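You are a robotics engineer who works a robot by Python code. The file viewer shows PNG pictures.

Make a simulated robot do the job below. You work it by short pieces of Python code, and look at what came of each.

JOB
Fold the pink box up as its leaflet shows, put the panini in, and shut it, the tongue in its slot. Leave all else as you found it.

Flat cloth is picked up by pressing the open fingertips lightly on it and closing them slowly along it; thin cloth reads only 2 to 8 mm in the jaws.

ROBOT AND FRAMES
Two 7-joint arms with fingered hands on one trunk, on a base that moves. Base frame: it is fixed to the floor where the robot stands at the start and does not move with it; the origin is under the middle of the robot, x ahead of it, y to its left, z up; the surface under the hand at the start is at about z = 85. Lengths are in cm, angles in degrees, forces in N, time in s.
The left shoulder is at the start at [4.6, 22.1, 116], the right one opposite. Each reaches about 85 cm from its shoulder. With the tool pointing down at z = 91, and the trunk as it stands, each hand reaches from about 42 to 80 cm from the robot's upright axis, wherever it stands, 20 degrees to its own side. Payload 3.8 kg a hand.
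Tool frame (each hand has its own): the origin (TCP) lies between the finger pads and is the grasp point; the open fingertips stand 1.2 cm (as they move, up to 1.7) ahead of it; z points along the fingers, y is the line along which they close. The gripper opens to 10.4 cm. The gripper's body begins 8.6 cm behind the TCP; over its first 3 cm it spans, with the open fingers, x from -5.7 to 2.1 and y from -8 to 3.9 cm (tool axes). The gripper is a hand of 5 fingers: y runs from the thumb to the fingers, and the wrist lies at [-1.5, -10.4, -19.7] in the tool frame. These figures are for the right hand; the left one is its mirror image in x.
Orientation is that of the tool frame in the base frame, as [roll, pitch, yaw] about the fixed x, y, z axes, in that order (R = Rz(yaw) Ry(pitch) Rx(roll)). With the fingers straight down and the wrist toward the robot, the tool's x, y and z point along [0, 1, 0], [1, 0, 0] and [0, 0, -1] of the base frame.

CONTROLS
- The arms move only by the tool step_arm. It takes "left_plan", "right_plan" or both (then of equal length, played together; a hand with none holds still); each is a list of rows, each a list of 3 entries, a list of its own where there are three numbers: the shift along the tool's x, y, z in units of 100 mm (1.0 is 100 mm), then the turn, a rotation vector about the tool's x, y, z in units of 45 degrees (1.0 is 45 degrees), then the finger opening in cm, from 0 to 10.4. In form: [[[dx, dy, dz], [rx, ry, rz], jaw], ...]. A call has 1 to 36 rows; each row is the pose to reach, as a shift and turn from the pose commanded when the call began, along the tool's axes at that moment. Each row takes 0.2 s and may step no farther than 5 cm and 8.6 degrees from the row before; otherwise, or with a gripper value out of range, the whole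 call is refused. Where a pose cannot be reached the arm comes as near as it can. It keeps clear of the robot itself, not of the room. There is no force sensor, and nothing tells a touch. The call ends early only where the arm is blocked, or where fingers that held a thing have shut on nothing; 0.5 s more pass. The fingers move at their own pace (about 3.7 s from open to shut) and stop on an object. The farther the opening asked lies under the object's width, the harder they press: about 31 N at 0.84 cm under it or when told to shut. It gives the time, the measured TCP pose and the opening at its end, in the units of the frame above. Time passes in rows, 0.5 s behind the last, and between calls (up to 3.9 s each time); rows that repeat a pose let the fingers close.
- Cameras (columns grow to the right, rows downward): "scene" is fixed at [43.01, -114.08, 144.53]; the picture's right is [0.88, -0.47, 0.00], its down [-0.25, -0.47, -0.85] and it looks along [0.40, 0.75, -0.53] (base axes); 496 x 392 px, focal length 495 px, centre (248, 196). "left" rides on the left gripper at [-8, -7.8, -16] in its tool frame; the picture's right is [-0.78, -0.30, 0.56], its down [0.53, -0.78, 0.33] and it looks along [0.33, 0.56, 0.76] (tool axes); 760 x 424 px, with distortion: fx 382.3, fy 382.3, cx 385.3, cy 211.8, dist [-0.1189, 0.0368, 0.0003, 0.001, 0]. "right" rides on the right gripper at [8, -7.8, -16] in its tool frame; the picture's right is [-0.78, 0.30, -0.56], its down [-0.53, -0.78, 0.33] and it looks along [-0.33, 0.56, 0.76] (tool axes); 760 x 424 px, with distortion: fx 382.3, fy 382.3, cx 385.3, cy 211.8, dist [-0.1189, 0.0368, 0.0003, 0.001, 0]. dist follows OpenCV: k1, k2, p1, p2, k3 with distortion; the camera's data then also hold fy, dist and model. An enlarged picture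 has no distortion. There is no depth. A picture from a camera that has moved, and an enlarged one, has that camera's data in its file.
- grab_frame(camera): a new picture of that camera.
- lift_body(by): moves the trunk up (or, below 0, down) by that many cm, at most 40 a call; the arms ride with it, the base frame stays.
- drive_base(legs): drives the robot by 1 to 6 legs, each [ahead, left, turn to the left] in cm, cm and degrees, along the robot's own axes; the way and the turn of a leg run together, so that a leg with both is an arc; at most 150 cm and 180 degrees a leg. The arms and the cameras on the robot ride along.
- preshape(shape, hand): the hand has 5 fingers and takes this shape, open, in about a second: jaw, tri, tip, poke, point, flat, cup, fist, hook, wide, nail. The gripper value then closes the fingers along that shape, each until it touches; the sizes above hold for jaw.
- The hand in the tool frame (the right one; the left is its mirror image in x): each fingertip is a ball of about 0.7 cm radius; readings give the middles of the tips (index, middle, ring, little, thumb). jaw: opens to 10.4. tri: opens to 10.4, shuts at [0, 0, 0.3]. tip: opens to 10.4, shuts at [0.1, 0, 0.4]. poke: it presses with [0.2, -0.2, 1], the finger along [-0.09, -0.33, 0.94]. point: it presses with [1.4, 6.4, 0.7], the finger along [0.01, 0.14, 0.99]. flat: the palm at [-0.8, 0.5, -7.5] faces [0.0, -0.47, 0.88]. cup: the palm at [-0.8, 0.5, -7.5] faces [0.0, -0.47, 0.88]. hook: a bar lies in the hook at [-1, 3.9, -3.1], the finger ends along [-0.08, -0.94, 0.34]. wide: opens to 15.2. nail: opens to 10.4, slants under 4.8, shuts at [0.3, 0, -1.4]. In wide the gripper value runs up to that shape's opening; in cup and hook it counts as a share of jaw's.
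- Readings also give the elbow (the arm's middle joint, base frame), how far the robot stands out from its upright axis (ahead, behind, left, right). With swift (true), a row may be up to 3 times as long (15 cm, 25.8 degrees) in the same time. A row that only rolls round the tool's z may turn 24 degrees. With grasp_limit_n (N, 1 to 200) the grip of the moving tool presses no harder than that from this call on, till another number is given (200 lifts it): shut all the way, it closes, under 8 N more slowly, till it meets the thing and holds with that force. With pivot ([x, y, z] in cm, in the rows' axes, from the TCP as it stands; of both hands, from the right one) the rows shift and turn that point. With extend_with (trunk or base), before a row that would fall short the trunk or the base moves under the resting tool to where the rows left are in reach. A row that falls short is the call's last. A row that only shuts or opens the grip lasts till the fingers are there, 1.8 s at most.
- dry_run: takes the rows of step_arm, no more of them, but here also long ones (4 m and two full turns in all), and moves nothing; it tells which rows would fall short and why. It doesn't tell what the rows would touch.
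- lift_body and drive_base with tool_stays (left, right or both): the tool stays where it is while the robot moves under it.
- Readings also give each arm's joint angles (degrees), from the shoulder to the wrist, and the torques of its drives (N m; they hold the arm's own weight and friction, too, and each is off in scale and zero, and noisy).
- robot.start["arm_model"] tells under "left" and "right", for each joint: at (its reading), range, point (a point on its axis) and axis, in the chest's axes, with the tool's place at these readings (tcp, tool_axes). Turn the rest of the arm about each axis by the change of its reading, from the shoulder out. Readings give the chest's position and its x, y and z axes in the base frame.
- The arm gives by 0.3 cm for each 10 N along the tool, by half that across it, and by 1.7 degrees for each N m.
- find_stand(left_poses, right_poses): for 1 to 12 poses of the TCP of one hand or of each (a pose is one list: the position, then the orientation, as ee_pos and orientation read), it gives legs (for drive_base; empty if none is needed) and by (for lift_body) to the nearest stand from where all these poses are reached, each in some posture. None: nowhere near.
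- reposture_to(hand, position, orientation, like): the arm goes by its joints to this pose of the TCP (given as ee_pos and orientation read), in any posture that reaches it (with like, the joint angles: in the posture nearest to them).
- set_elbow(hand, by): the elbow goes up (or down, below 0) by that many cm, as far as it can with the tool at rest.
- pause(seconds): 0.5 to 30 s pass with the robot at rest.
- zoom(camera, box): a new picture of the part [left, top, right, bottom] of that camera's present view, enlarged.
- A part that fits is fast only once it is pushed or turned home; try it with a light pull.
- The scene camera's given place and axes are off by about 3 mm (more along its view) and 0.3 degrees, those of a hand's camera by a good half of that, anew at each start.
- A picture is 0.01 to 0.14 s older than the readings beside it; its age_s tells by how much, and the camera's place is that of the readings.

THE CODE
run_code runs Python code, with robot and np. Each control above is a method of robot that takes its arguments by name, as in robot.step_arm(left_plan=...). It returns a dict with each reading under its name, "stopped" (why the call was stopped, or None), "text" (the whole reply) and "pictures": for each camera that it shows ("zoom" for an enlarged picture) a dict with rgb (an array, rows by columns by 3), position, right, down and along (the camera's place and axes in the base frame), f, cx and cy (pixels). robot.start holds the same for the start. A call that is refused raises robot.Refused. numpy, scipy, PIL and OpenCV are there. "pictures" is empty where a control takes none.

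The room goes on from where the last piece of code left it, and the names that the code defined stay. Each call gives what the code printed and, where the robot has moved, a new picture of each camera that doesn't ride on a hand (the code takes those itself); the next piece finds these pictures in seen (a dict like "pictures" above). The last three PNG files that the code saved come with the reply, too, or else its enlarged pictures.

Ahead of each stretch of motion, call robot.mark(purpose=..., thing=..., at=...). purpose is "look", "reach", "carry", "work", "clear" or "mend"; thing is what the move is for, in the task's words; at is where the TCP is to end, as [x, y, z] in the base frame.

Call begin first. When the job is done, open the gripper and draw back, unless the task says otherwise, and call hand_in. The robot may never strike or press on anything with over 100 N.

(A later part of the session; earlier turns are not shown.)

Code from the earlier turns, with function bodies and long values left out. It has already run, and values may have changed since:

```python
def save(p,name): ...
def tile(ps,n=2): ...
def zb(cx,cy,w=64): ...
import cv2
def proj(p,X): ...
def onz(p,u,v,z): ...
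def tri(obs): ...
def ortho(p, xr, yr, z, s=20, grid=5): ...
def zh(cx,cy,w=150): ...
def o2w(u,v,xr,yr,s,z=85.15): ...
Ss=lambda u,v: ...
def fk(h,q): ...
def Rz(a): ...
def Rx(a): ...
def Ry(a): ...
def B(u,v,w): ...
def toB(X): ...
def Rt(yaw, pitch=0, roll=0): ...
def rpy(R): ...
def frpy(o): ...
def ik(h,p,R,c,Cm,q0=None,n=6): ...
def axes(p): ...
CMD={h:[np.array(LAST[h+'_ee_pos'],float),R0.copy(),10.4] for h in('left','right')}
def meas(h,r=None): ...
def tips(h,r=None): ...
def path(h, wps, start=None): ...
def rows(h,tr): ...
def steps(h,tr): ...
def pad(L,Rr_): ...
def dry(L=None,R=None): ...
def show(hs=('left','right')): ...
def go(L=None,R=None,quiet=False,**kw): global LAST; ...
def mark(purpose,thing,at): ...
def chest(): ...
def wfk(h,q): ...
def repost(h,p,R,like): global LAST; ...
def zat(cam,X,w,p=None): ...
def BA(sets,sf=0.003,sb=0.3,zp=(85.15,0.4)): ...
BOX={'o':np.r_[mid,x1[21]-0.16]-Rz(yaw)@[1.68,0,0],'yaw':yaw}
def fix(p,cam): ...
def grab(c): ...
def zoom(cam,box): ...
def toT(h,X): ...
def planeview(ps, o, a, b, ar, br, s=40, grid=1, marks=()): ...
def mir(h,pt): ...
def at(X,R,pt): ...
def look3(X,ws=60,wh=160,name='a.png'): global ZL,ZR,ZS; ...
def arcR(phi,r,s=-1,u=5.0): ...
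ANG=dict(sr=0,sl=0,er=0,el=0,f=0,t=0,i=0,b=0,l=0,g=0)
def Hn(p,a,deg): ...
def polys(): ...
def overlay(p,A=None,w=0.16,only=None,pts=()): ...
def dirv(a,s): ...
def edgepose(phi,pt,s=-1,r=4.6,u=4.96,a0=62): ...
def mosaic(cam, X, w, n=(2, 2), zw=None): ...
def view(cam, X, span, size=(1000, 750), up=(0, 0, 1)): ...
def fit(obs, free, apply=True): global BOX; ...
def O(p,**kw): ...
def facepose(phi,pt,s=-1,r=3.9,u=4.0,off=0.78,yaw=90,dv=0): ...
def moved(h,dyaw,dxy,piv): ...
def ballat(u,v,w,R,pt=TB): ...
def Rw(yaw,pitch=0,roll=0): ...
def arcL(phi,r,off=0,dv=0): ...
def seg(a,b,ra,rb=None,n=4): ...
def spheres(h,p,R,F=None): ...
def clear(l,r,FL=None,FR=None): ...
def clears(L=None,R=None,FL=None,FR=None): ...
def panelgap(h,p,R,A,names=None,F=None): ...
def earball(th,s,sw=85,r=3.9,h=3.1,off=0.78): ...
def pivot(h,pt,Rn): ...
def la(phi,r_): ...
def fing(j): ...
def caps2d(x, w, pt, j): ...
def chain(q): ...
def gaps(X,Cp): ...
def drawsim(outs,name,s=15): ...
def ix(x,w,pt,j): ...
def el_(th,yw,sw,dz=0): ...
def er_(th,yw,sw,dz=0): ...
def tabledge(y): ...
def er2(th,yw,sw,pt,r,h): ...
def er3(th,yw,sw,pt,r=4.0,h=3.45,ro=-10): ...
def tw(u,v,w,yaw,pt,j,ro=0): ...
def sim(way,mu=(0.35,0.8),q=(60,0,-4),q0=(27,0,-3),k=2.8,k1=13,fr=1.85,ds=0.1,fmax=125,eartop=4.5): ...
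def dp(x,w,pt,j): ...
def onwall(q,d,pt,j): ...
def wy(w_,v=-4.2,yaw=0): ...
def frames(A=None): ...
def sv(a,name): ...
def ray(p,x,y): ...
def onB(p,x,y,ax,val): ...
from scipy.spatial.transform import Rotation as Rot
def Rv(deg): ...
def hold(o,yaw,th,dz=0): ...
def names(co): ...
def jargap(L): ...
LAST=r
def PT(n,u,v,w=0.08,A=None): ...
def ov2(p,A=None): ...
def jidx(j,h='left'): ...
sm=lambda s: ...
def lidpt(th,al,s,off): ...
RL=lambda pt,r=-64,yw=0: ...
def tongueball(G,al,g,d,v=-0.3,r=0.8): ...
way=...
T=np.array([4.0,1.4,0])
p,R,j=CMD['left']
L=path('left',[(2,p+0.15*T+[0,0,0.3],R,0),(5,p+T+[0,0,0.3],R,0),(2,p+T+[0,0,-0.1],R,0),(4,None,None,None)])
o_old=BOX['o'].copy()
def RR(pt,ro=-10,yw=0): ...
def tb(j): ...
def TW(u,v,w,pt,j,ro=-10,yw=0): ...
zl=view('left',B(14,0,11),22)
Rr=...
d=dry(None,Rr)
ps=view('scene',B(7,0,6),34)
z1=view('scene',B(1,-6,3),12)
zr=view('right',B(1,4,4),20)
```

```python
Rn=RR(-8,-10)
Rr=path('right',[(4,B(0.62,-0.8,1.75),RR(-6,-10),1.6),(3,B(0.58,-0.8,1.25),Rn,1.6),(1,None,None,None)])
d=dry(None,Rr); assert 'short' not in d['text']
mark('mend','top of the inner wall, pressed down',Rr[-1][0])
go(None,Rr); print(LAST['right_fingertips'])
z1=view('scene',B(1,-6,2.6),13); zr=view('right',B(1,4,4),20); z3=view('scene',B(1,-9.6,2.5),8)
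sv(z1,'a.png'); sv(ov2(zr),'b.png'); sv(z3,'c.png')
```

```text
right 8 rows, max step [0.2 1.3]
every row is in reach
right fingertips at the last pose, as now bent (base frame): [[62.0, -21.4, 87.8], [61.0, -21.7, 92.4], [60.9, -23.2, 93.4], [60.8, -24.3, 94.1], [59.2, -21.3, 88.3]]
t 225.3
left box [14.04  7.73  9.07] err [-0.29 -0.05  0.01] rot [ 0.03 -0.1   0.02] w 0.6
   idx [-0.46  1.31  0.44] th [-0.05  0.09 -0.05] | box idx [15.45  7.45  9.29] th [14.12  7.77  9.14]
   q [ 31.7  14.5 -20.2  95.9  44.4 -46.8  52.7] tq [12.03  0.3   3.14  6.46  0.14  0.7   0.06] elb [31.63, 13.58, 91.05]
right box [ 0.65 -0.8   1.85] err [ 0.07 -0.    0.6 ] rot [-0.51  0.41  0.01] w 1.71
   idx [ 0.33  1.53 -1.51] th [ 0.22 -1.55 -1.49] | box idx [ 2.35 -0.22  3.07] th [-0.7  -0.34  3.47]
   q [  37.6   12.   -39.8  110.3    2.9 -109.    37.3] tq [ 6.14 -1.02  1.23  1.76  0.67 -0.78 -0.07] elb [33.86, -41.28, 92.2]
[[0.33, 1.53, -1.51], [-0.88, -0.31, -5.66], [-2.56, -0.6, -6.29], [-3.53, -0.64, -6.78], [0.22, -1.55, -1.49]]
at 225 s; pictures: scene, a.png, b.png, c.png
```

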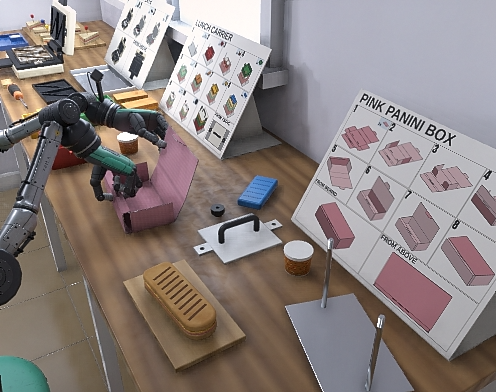

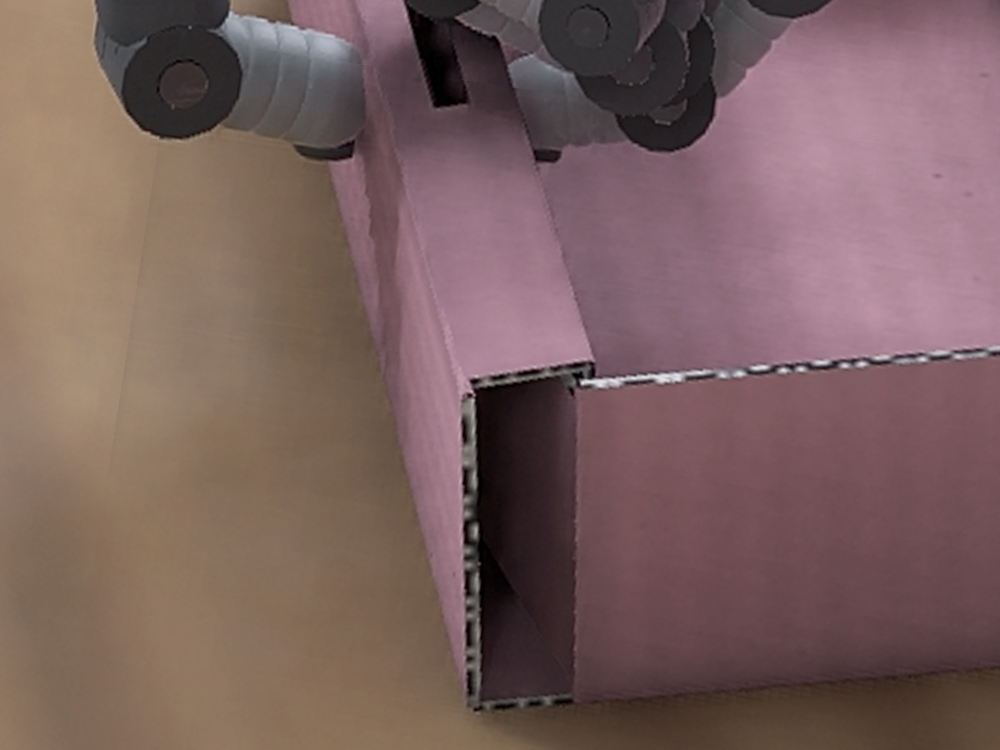

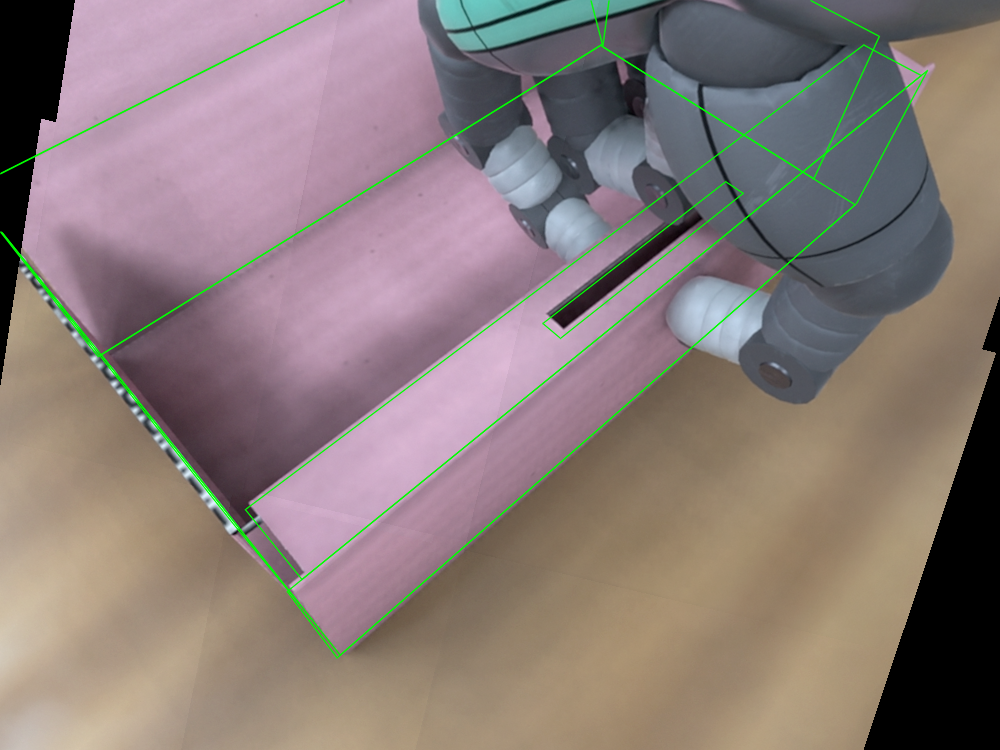

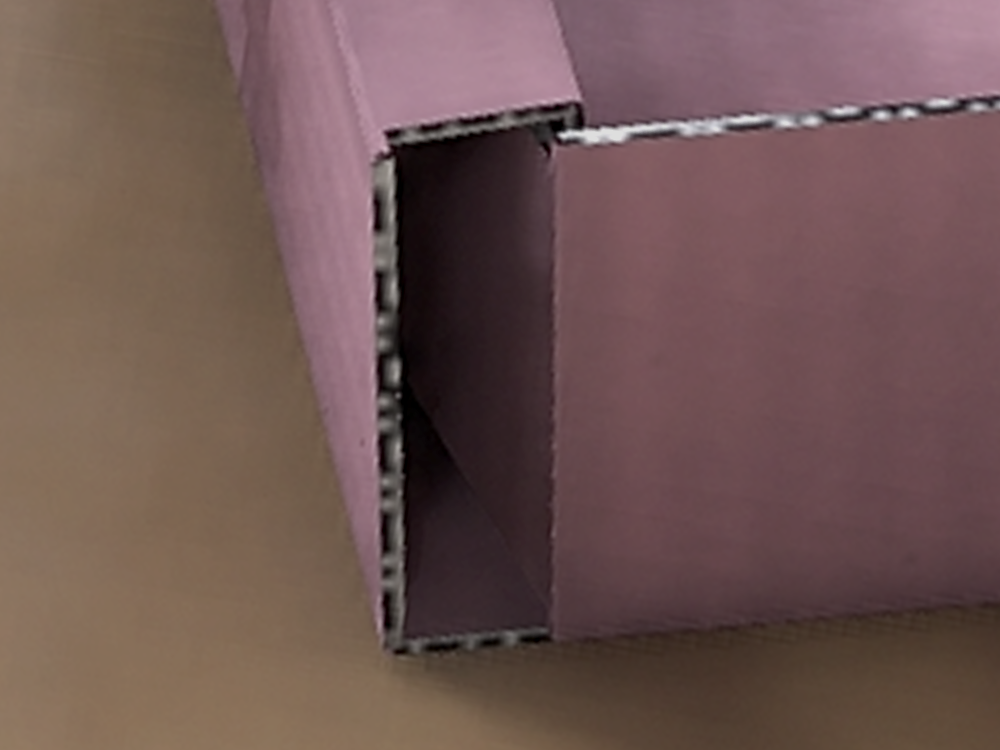

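```python
p,R,j=CMD['right']
Rr=path('right',[(1,p,R,1.22),(2,p+np.array([0,0,-0.25]),R,1.22)])
mark('mend','inner wall, pressed out against the ears',Rr[-1][0])
go(None,Rr,grasp_limit_n=22); print(LAST['right_fingertips'])
z3b=view('scene',B(1,-9.6,2.5),8); z1=view('scene',B(1,-3,4),11)
sv(z1,'a.png'); sv(z3b,'c.png')
```

```text
t 226.5
left box [14.04  7.73  9.08] err [-0.29 -0.05  0.02] rot [ 0.03 -0.1   0.02] w 0.6
   idx [-0.46  1.31  0.44] th [-0.05  0.09 -0.05] | box idx [15.45  7.45  9.3 ] th [14.12  7.77  9.15]
   q [ 31.7  14.4 -20.2  95.9  44.4 -46.9  52.7] tq [11.9   0.28  3.2   6.43  0.22  0.79 -0.01] elb [31.63, 13.58, 91.05]
right box [ 0.78 -1.    1.71] err [ 0.2  -0.2   0.71] rot [-0.51  0.31  0.03] w 1.59
   idx [ 0.4   1.37 -1.47] th [ 0.22 -1.44 -1.61] | box idx [ 2.31 -0.35  2.9 ] th [-0.45 -0.51  3.43]
   q [  37.5   12.1  -39.8  110.2    2.9 -108.8   37.2] tq [ 4.66 -0.02  0.55  1.73  0.73 -0.37  0.06] elb [33.86, -41.28, 92.2]
[[0.4, 1.37, -1.47], [-0.76, -0.16, -5.81], [-2.51, -0.43, -6.51], [-3.72, -0.49, -7.01], [0.22, -1.44, -1.61]]
at 227 s; pictures: scene, a.png, c.png
```

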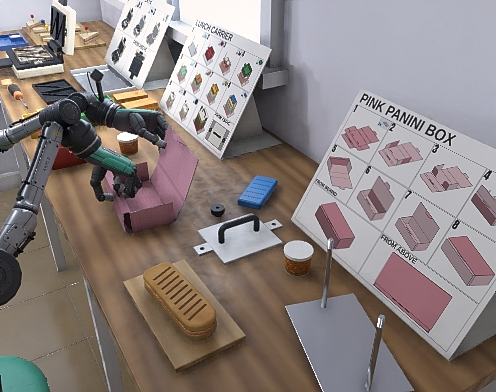

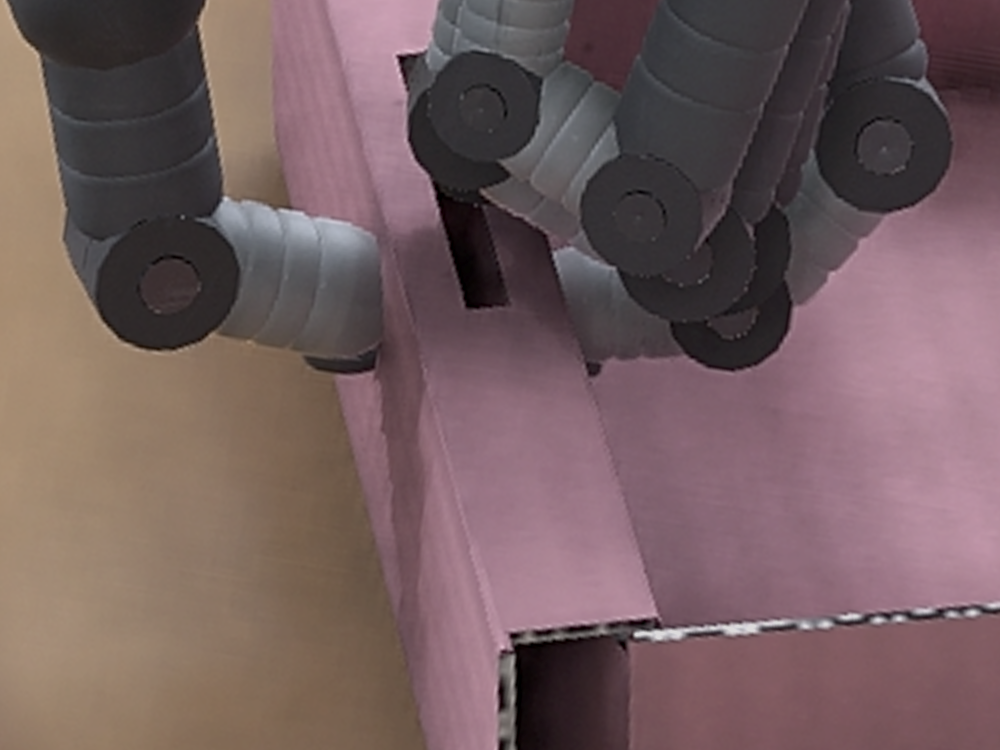

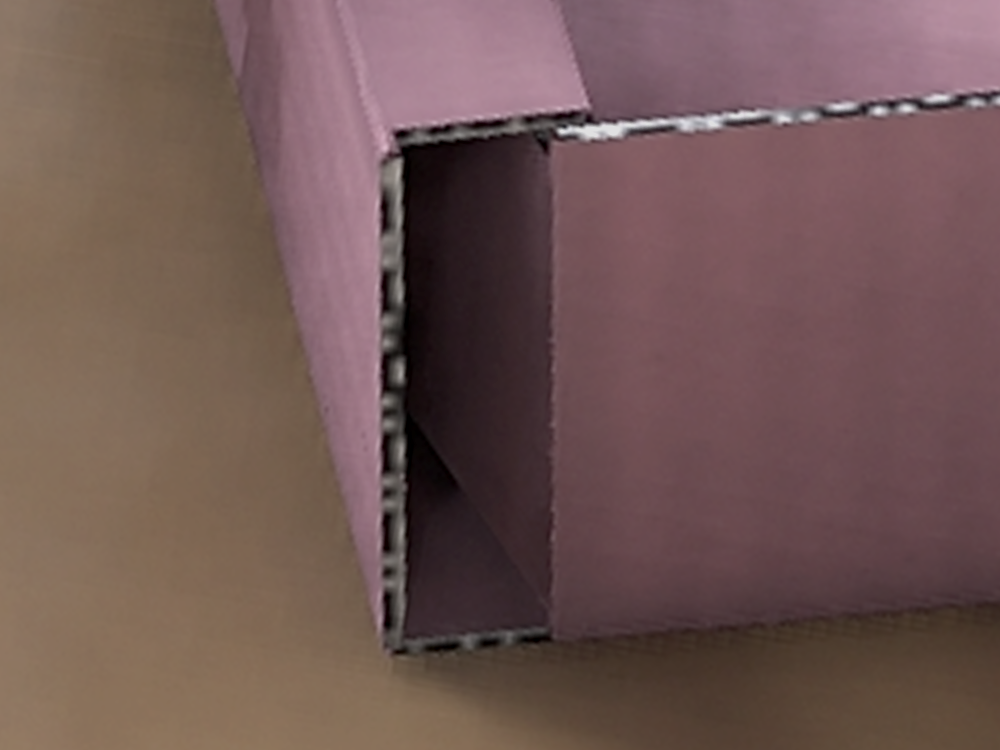

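```python
p,R,j=CMD['right']
Rr=path('right',[(3,p+np.array([0.08,-0.05,-0.6]),R,1.22)])
mark('mend','top of the inner wall, pressed home',Rr[-1][0])
go(None,Rr,grasp_limit_n=15); print(LAST['right_fingertips'])
z3c=view('scene',B(1,-9.6,2.5),8); z1=view('scene',B(1,-3,4),11)
sv(z1,'a.png'); sv(z3c,'c.png')
sv(np.vstack([cv2.resize(np.asarray(z['rgb'])[70:190,340:640].astype(np.uint8),None,fx=3,fy=3,interpolation=cv2.INTER_CUBIC) for z in (z3,z3b,z3c)]),'b.png')
```

```text
t 227.5
left box [14.11  7.67  8.96] err [-0.22 -0.1  -0.1 ] rot [ 0.03 -0.1   0.02] w 0.6
   idx [-0.46  1.31  0.44] th [-0.05  0.09 -0.05] | box idx [15.53  7.39  9.18] th [14.2   7.72  9.03]
   q [ 31.7  14.4 -20.2  95.9  44.4 -46.8  52.6] tq [11.64 -0.27  3.3   6.38  0.32  0.76 -0.09] elb [31.63, 13.58, 91.05]
right box [ 0.81 -0.94  1.6 ] err [ 0.15 -0.09  1.2 ] rot [-0.69  0.42  0.11] w 1.59
   idx [ 0.4   1.37 -1.47] th [ 0.22 -1.44 -1.61] | box idx [ 2.35 -0.3   2.8 ] th [-0.42 -0.45  3.32]
   q [  37.4   12.   -39.8  110.     2.8 -108.4   37.4] tq [ 1.26 -0.46 -1.16 -1.24  1.63 -0.41  0.05] elb [33.99, -41.53, 92.13]
[[0.4, 1.37, -1.47], [-0.8, -0.06, -5.92], [-2.56, -0.33, -6.67], [-3.72, -0.49, -7.01], [0.22, -1.44, -1.61]]
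at 228 s; pictures: scene, a.png, c.png, b.png
```

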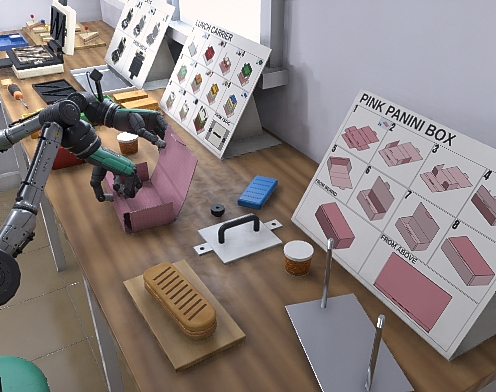

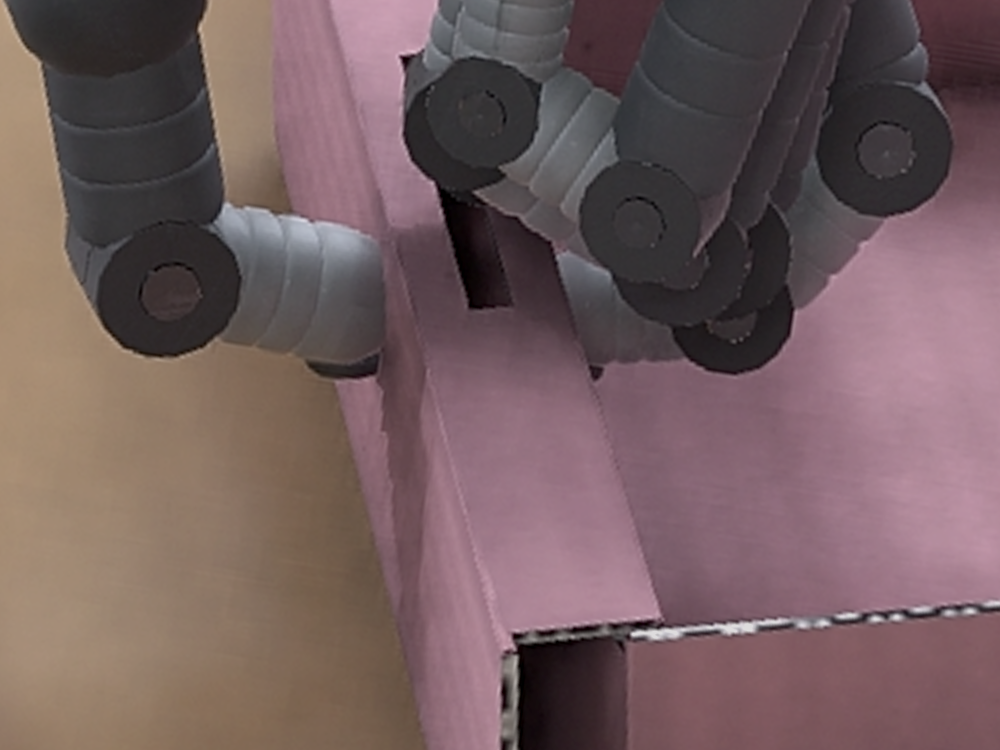

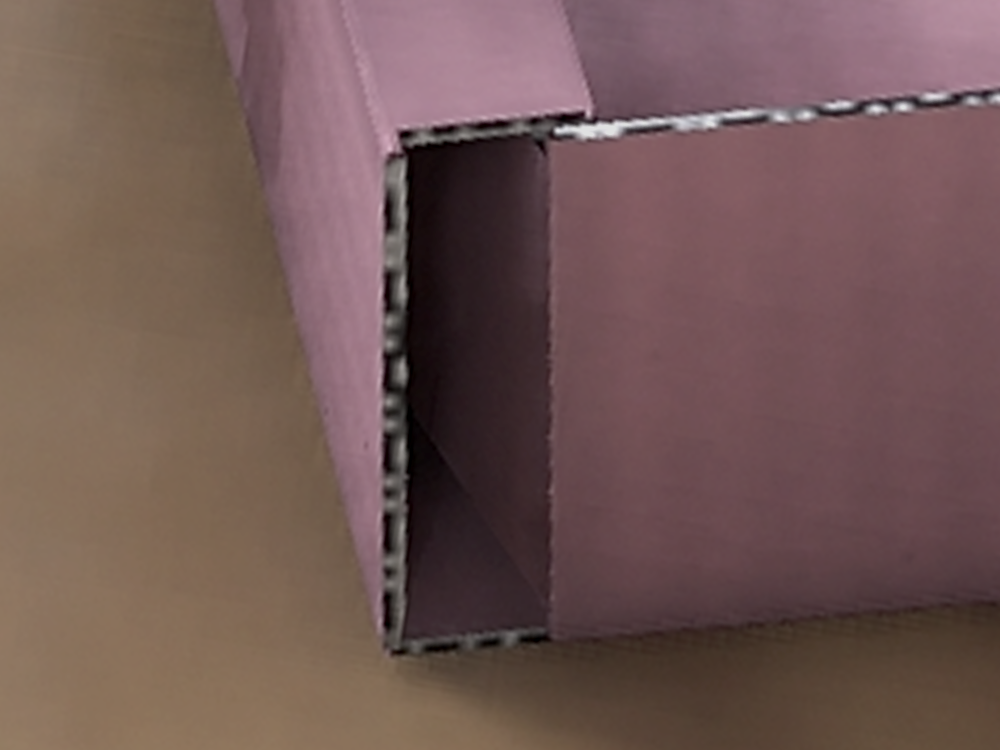

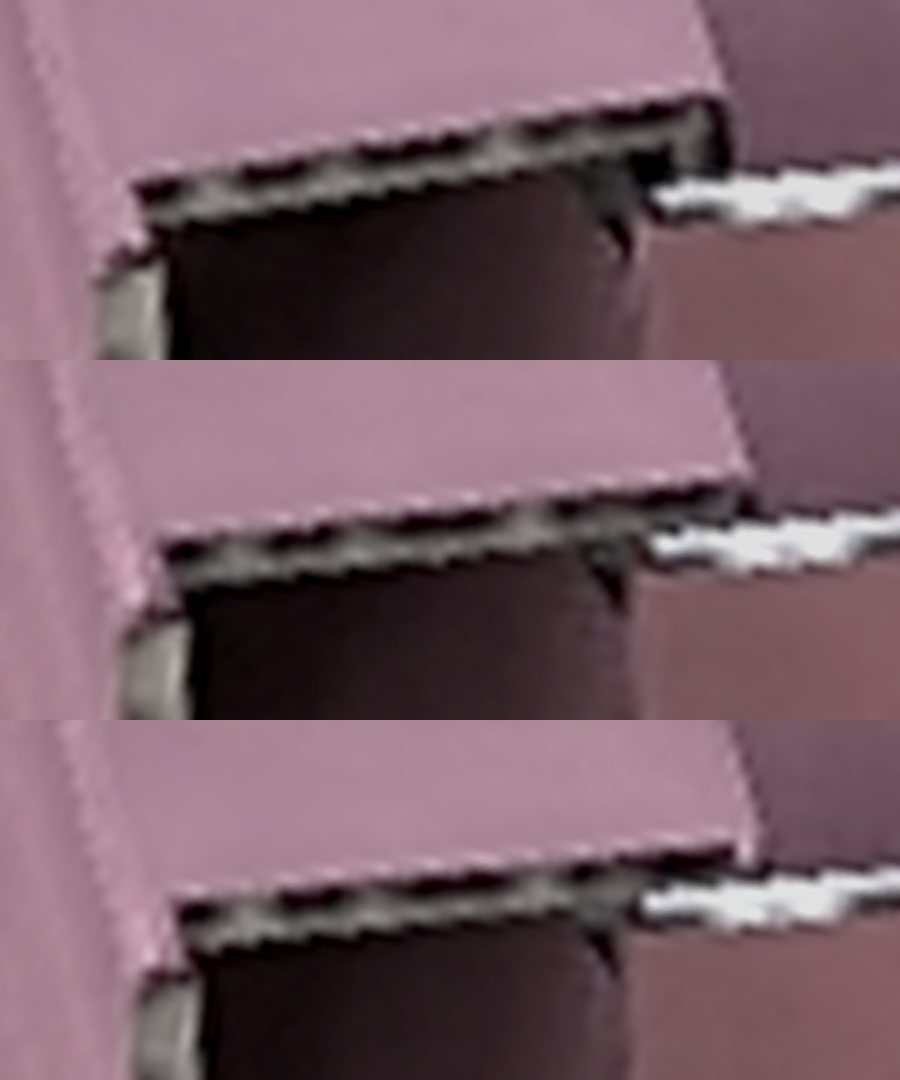

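```python
Rr=path('right',[(3,B(0.7,-0.85,1.8),RR(-8,-10),1.68),(4,B(0.85,-0.85,2.0),RR(2,-10),1.68)])
mark('work','inner wall, tried with a light pull',Rr[-1][0])
go(None,Rr,grasp_limit_n=6); print(LAST['right_fingertips'])
z3d=view('scene',B(1,-9.6,2.5),8); z1=view('scene',B(1,-3,4),11)
sv(z1,'a.png'); sv(z3d,'c.png')
sv(np.vstack([cv2.resize(np.asarray(z['rgb'])[70:190,340:640].astype(np.uint8),None,fx=3,fy=3,interpolation=cv2.INTER_CUBIC) for z in (z3c,z3d)]),'b.png')
```

```text
t 229.4
left box [14.13  7.71  9.2 ] err [-0.2  -0.06  0.14] rot [ 0.05 -0.1  -0.07] w 0.6
   idx [-0.5   1.18  0.38] th [-0.11 -0.02 -0.09] | box idx [15.41  7.44  9.48] th [14.11  7.74  9.34]
   q [ 31.7  14.4 -20.2  96.   44.4 -46.9  52.7] tq [12.12  0.42  3.57  6.26  0.22  0.75 -0.06] elb [31.67, 13.22, 91.01]
right box [ 0.8  -0.82  2.09] err [-0.05  0.03  0.09] rot [ 0.12  0.1  -0.09] w 1.71
   idx [ 0.35  1.51 -1.48] th [ 0.22 -1.44 -1.61] | box idx [ 2.26 -0.21  3.54] th [-0.69 -0.32  3.59]
   q [  34.6   15.3  -43.5  116.    -4.2 -103.9   40.8] tq [10.46 -1.71  3.84  5.29 -0.62  0.44  0.03] elb [32.82, -42.84, 91.3]
[[0.35, 1.51, -1.48], [-0.8, -0.06, -5.92], [-2.56, -0.33, -6.67], [-3.72, -0.49, -7.01], [0.22, -1.44, -1.61]]
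at 229 s; pictures: scene, a.png, c.png, b.png
```

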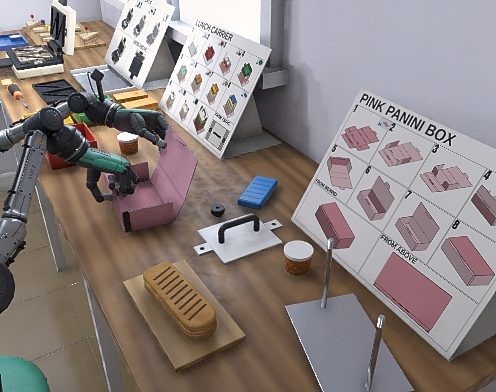

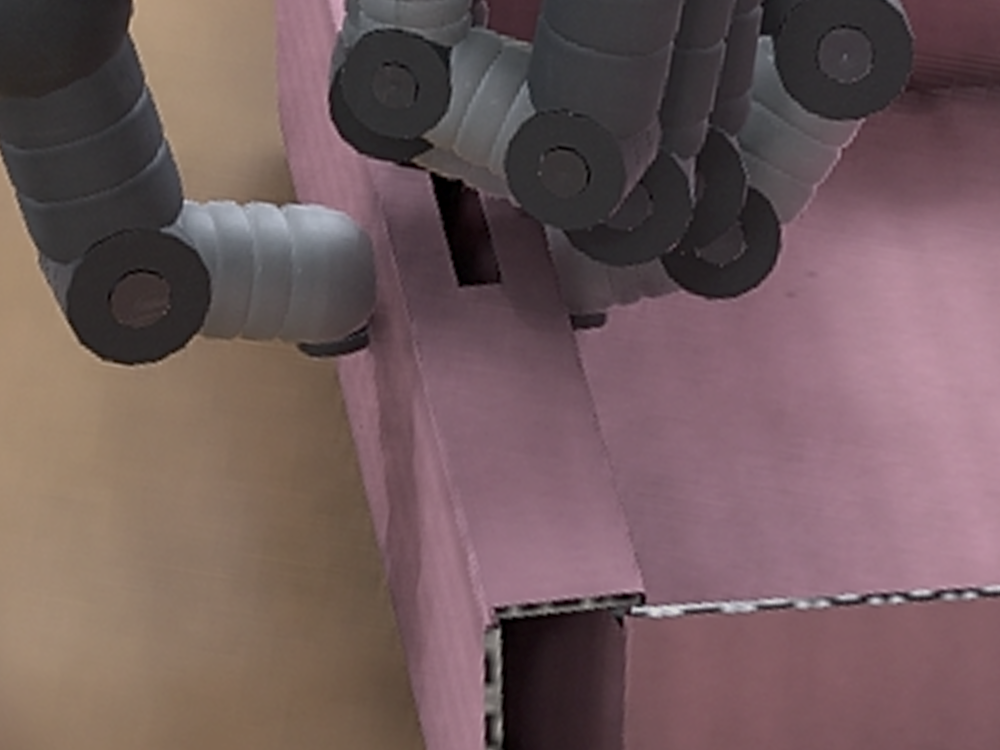

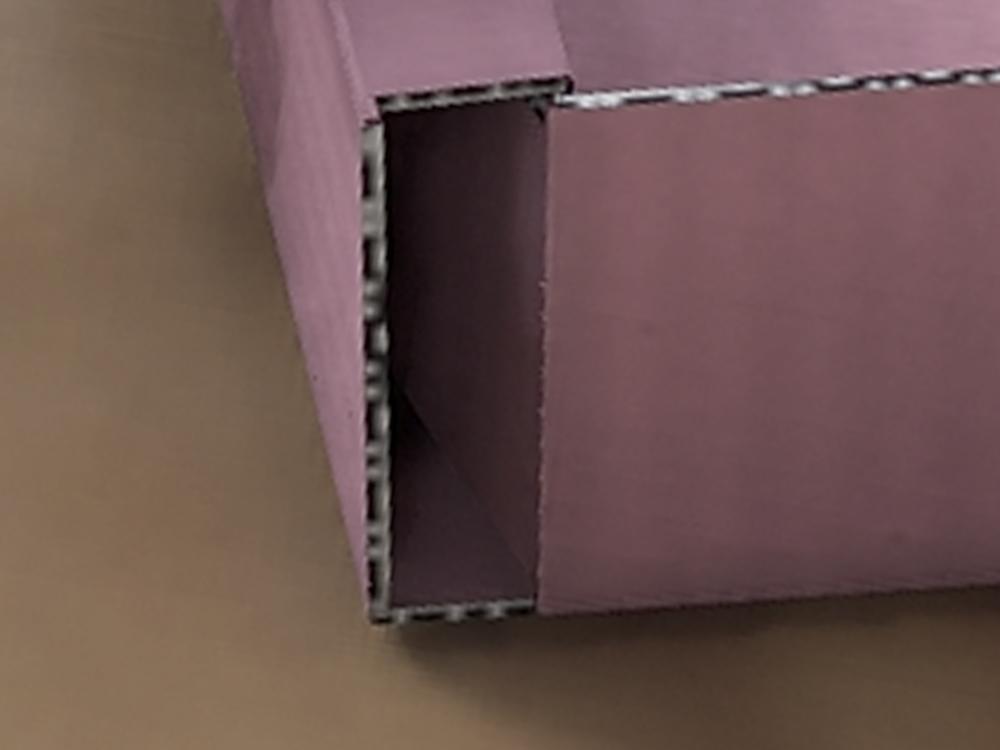

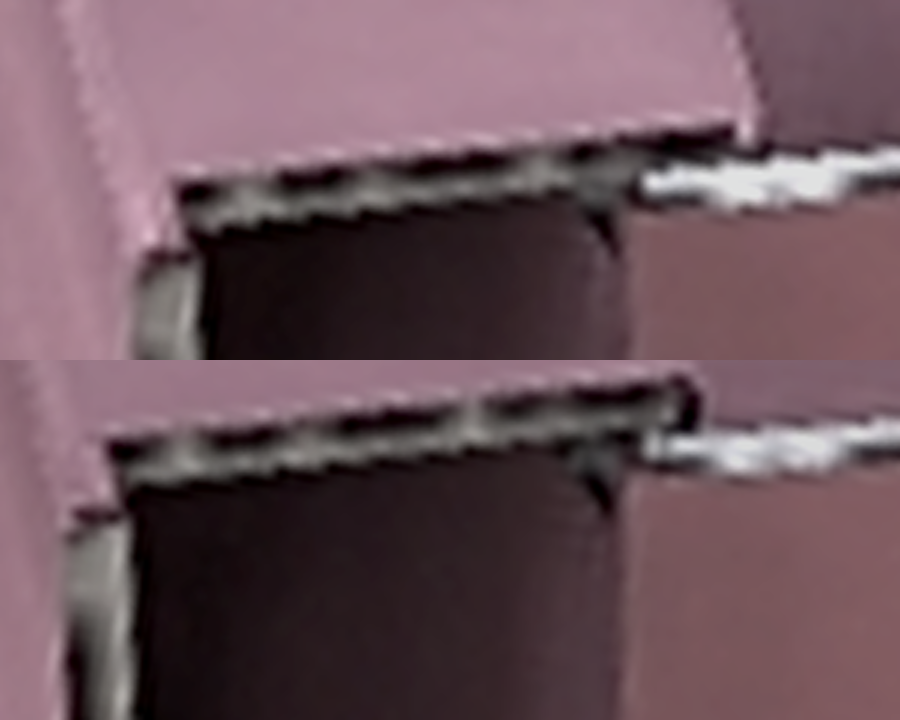

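```python
zp=view('scene',np.array([61,-56,88.]),26)
zq=view('left',np.array([61,-56,88.]),22)
sv(zp,'a.png'); sv(zq,'b.png')
c0=onz(zp,893,673,85.31); print(c0,[ (h,proj(zp,c0+[0,0,h])) for h in (0.8,1.0,1.2)])
for nm,xy in [('m1a',(360,234)),('m1b',(474,164)),('m9a',(558,510)),('m9b',(677,429))]:
    print(nm,[onz(zp,*xy,z).round(2) for z in (89.3,89.8)])
```

```text
[ 67.98 -66.42  85.31] [(0.8, array([895.75, 651.38])), (1.0, array([896.44, 645.92])), (1.2, array([897.14, 640.45]))]
m1a [array([ 58.64, -50.98,  89.3 ]), array([ 58.5 , -51.55,  89.8 ])]
m1b [array([ 62.38, -49.06,  89.3 ]), array([ 62.21, -49.65,  89.8 ])]
m9a [array([ 60.54, -62.32,  89.3 ]), array([ 60.38, -62.78,  89.8 ])]
m9b [array([ 64.24, -60.5 ,  89.3 ]), array([ 64.05, -60.98,  89.8 ])]
at 229 s; pictures: a.png, b.png
```

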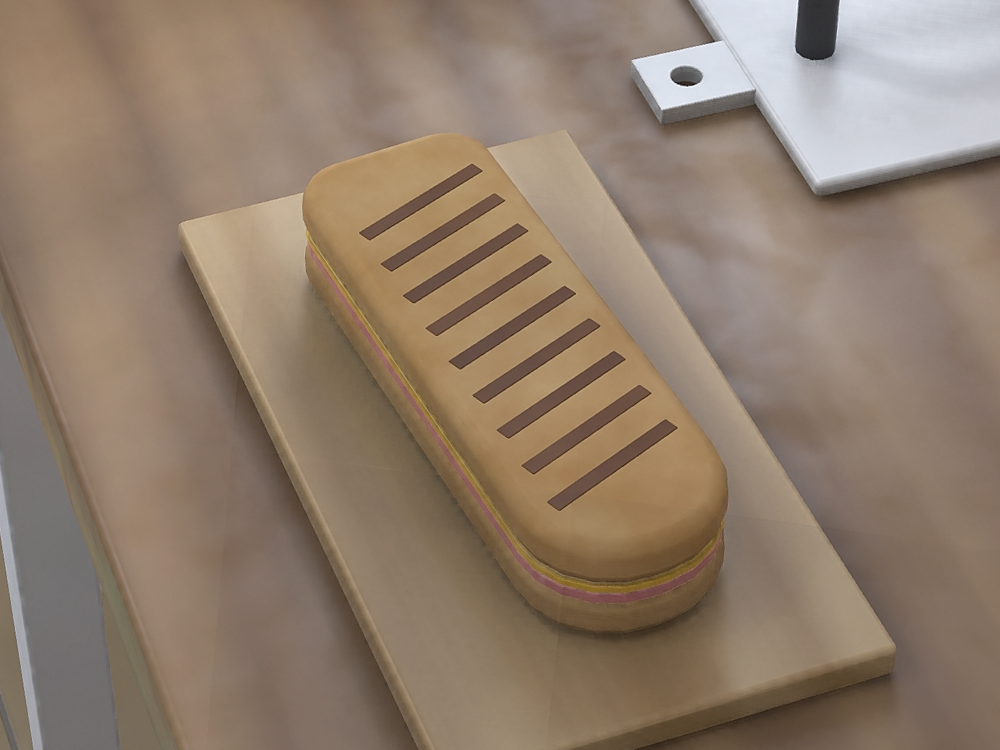

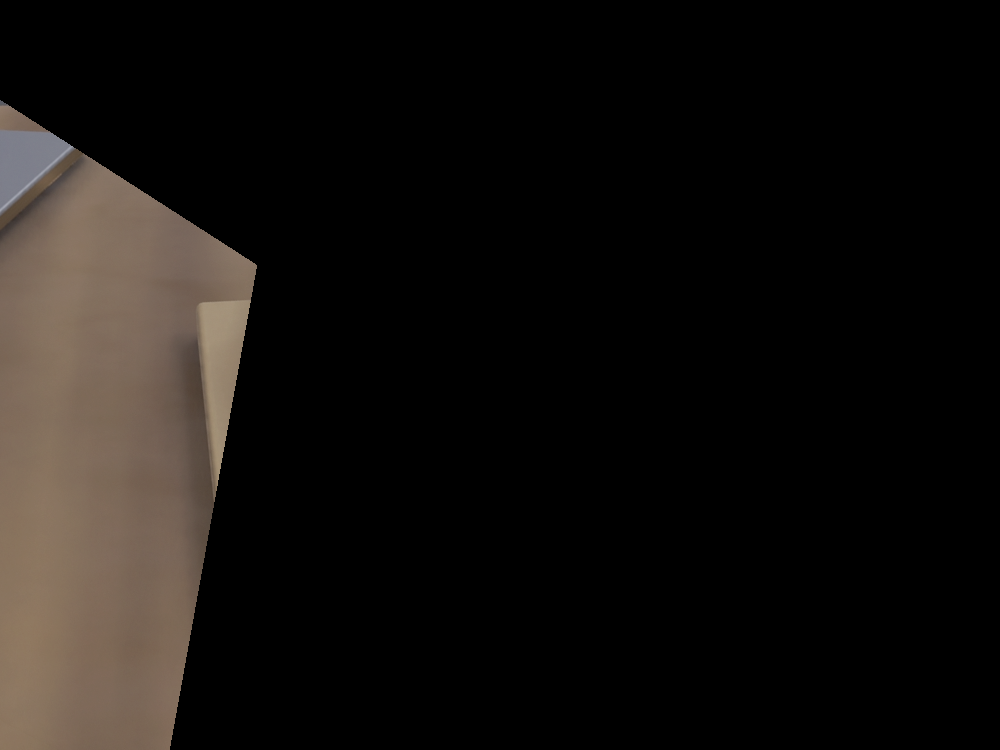

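```python
PC=np.array([61.35,-56.0,0]); PY=9.3
Rp=Rw(PY,0,0)
ph=PC+np.array([0,0,94.0])+Rp@np.array([0.6,0,0])
p,R,j=CMD['right']
Rr=path('right',[(3,p+np.array([0,0,-0.1]),R,3.2),(3,B(0.8,-1.5,6.2),RR(3,-8),4.8),(6,np.array([60.5,-40,95.0]),Rw(4,3,-3),7.6),(6,ph,Rp,9.4)])
pw=B(7.2,13.2,7.0); Rwl=Rt(0,0,-50)
pl_,Rl_,_=CMD['left']
L=path('left',[(4,B(12.5,12.2,9.2),Rt(8,0,-58),15.0),(6,pw,Rwl,15.0),(8,None,None,None)])
d=dry([(a,b,10) for a,b,c_ in L],Rr); print(jargap(L))
for z in (94,88): print(ik('right',ph*[1,1,0]+[0,0,z],Rp,*chest(),LAST['right_joint angles']))
```

```text
left 18 rows, max step [1.4 2. ]
right 18 rows, max step [3.4 1.5]
every row is in reach
left fingertips at the last pose, as now bent (base frame): [[68.7, -8.9, 92.4], [68.6, -7.8, 91.2], [68.3, -6.5, 90.1], [68.6, -4.6, 89.8], [67.5, -8.2, 92.4]]
right fingertips at the last pose, as now bent (base frame): [[62.7, -54.9, 95.5], [61.3, -56.2, 99.9], [61.3, -58.0, 100.6], [61.4, -59.2, 101.0], [59.8, -55.5, 95.6]]
3.3503168826924483
(np.float64(0.0016832676083999628), array([ 21.99,  30.79,  21.8 , 110.99,  41.35, -97.83, -13.34]))
(np.float64(0.0018746285070443), array([ 14.15,  29.84,  20.91, 109.09,  41.08, -88.04, -15.14]))
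at 229 s; pictures: scene
```

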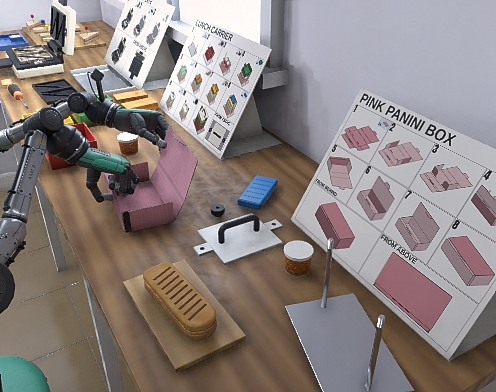

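```python
mark('clear','lid of the pink box',pw)
r=robot.preshape(shape='wide',hand='left'); LAST=r; CMD['left'][2]=15.0
print(r['left_shape'],r['left_gripper_width'],r['left_fingertips'],r['stopped'])
L=path('left',[(4,B(12.5,12.2,9.2),Rt(8,0,-58),14.6),(6,pw,Rwl,14.6),(8,None,None,None)])
mark('reach','panini',ph)
go(L,Rr)
r=robot.preshape(shape='jaw',hand='right'); LAST=r; CMD['right'][2]=10.4
print(r['right_gripper_width'],r['right_fingertips'],r['left_fingertips'])
zq=view('right',np.array([61.3,-56,88.5]),24); ps=view('scene',B(8,0,5),34); zl=view('left',B(8,0,4),30)
sv(zq,'a.png'); sv(ps,'b.png'); sv(zl,'c.png')
```

```text
wide 14.91 [[-0.55, 7.78, -1.0], [1.15, 7.9, -1.01], [2.95, 8.0, -1.41], [4.79, 7.2, -3.12], [0.16, -7.89, -1.06]] None
t 234.5
left box [ 7.1  13.23  6.89] err [-0.1   0.03 -0.11] rot [-0.05  0.1   0.04] w 14.62
   idx [-0.55  7.9  -1.19] th [-0.02 -8.14 -1.32] | box idx [15.   13.79  8.09] th [-1.04 14.23  7.75]
   q [ 28.4  29.  -18.9 105.4  58.8 -58.7  39.2] tq [11.49  2.82  5.29  5.81  0.3   0.84 -0.03] elb [29.07, 20.05, 92.64]
right box [  3.06 -34.27   8.68] err [-0.08 -0.01 -0.01] rot [-0.1 -0.1 -0. ] w 9.54
   idx [-0.02  5.1   0.38] th [-0.06 -5.48  0.34] | box idx [  8.05 -33.22   8.31] th [ -2.29 -35.49   8.33]
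   q [ 16.7  42.5  17.6 111.1  50.9 -89.5  -5.5] tq [8.3  8.67 4.37 4.77 0.05 0.75 0.04] elb [23.81, -57.77, 95.63]
9.87 [[0.6, 5.61, 0.42], [-1.21, 5.0, 0.37], [-2.81, 5.15, 0.2], [-4.41, 4.8, -1.37], [-0.03, -5.87, 0.2]] [[-0.55, 7.9, -1.19], [1.1, 8.04, -1.01], [2.7, 8.07, -1.55], [4.53, 7.58, -3.54], [-0.02, -8.14, -1.32]]
at 235 s; pictures: scene, a.png, b.png, c.png
```

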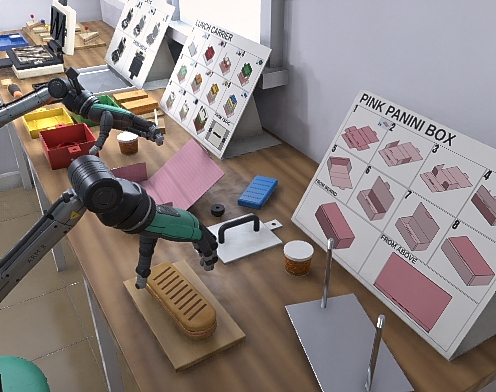

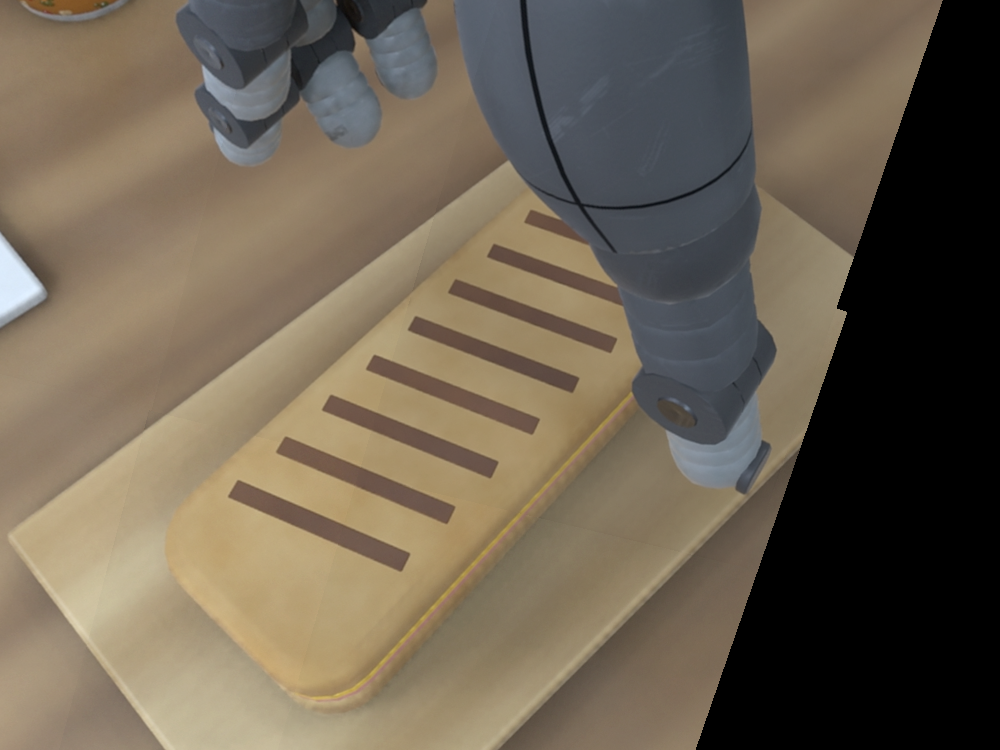

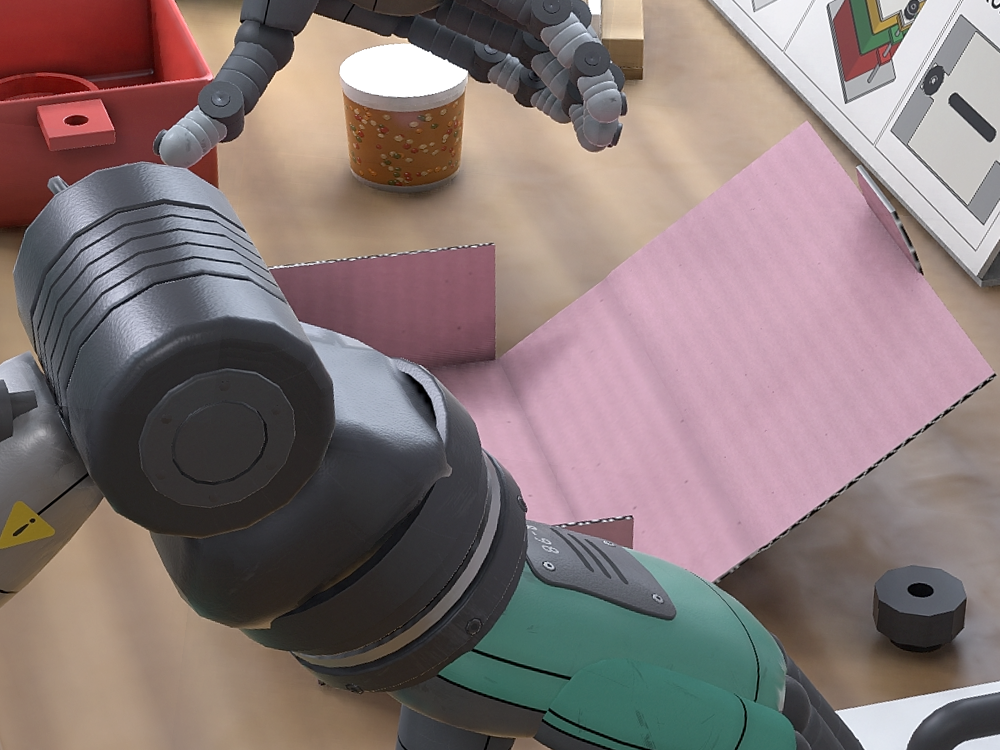

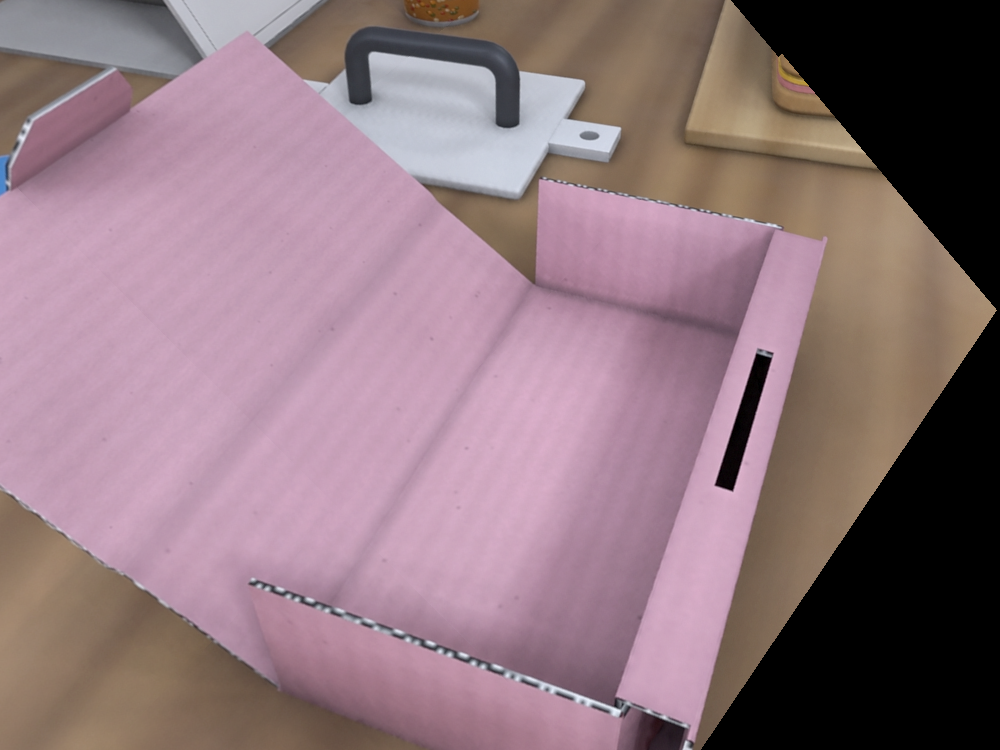

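```python
prs=[((360,234),(402,571)),((370,240),(410,553)),((474,164),(229,497)),((482,171),(238,481)),((449,362),(572,392)),((459,368),(579,378)),((567,286),(409,329)),((575,293),(416,317))]
PP=[]
for a_,b_ in prs:
    t_=tri([(zp,*a_),(zq,*b_)]); print(t_); PP.append(t_[0] if isinstance(t_,tuple) else t_)
PP=np.array(PP); print(PP[4:].mean(0),PP[:4].mean(0))
zt=PP[:,2].mean()
o1=ortho(zq,(55,68),(-67,-44),zt-0.8,40,1); o2=ortho(zp,(55,68),(-67,-44),zt-0.8,40,1)
sv(np.vstack([np.asarray(o1['rgb'] if isinstance(o1,dict) else o1),np.asarray(o2['rgb'] if isinstance(o2,dict) else o2)]),'a.png')
ANG.update(b=38,l=4)
obs=[(ps,'sl',(10.32,14.4,0.08),(495,244)),(ps,'base',(10.37,9.6,0.16),(496,360)),(ps,'sr',(10.32,-14.4,0.08),(633,517)),(ps,'l',(24.96,9.65,0.08),(806,121)),(ps,'l',(24.96,-9.65,0.08),(995,375)),(ps,'l',(24.96,-2.68,0.08),(922,273)),(ps,'g',(27.16,1.79,0.08),(860,167)),(ps,'g',(27.16,-1.79,0.08),(894,212)),
(zl,'l',(24.96,-9.65,0.08),(248,32)),(zl,'sr',(10.32,-14.4,0.08),(540,179)),(zl,'sr',(1.48,-14.4,0.08),(781,227)),(zl,'sl',(10.32,14.4,0.08),(250,581)),(zl,'sl',(1.48,14.4,0.08),(620,711)),(zl,'base',(10.37,-9.6,0.16),(534,284)),(zl,'g',(27.16,-1.79,0.08),(114,68)),(zl,'g',(27.16,1.79,0.08),(26,122)),(zl,'t',(-5.14,2.87,0),(733,491)),(zl,'t',(-5.63,2.87,0),(715,487)),(zl,'t',(-5.14,-2.87,0),(774,352)),(zl,'t',(-5.63,-2.87,0),(757,348))]
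fit(obs,['x','y','yaw','b','l','g','f','sr','sl'])
sv(ov2(zl),'b.png')
```

```text
(array([ 58.61, -51.16,  89.46]), [0.013736321111706865, 0.013736321111701102])
(array([ 58.79, -51.51,  89.5 ]), [0.020192777182271887, 0.020192777182260074])
(array([ 62.31, -49.26,  89.47]), [0.012768732383563365, 0.012768732383571013])
(array([ 62.46, -49.62,  89.49]), [0.018474683579493216, 0.018474683579517516])
(array([ 59.48, -56.65,  89.47]), [0.03510154330772018, 0.03510154330772741])
(array([ 59.64, -56.99,  89.52]), [0.028514871622540672, 0.028514871622515894])
(array([ 63.2 , -54.79,  89.49]), [0.00435157111041339, 0.004351571110406701])
(array([ 63.33, -55.11,  89.5 ]), [0.01503844867043785, 0.015038448670453008])
[ 61.41 -55.88  89.5 ] [ 60.54 -50.39  89.48]
delta {'x': -0.1, 'y': -0.27, 'yaw': 1.64, 'b': -13.8, 'l': 13.72, 'g': -9.91, 'f': 1.4, 'sr': 0.41, 'sl': -1.26} res [0.08 0.15 0.24 0.02 0.13 0.02 0.17 0.18 0.18 0.03 0.04 0.15 0.18 0.03 0.08 0.25 0.07 0.03 0.12 0.13]
[ 59.71 -21.29  85.31] -1.19 {'sr': 89.4, 'sl': 87.7, 'er': 88.0, 'el': 88.0, 'f': 91.4, 't': 90.0, 'i': 90.0, 'b': 24.2, 'l': 17.7, 'g': 66.1, 'px': 0.0, 'rl': 0.0, 'th': 0.1}
at 235 s; pictures: a.png, b.png
```

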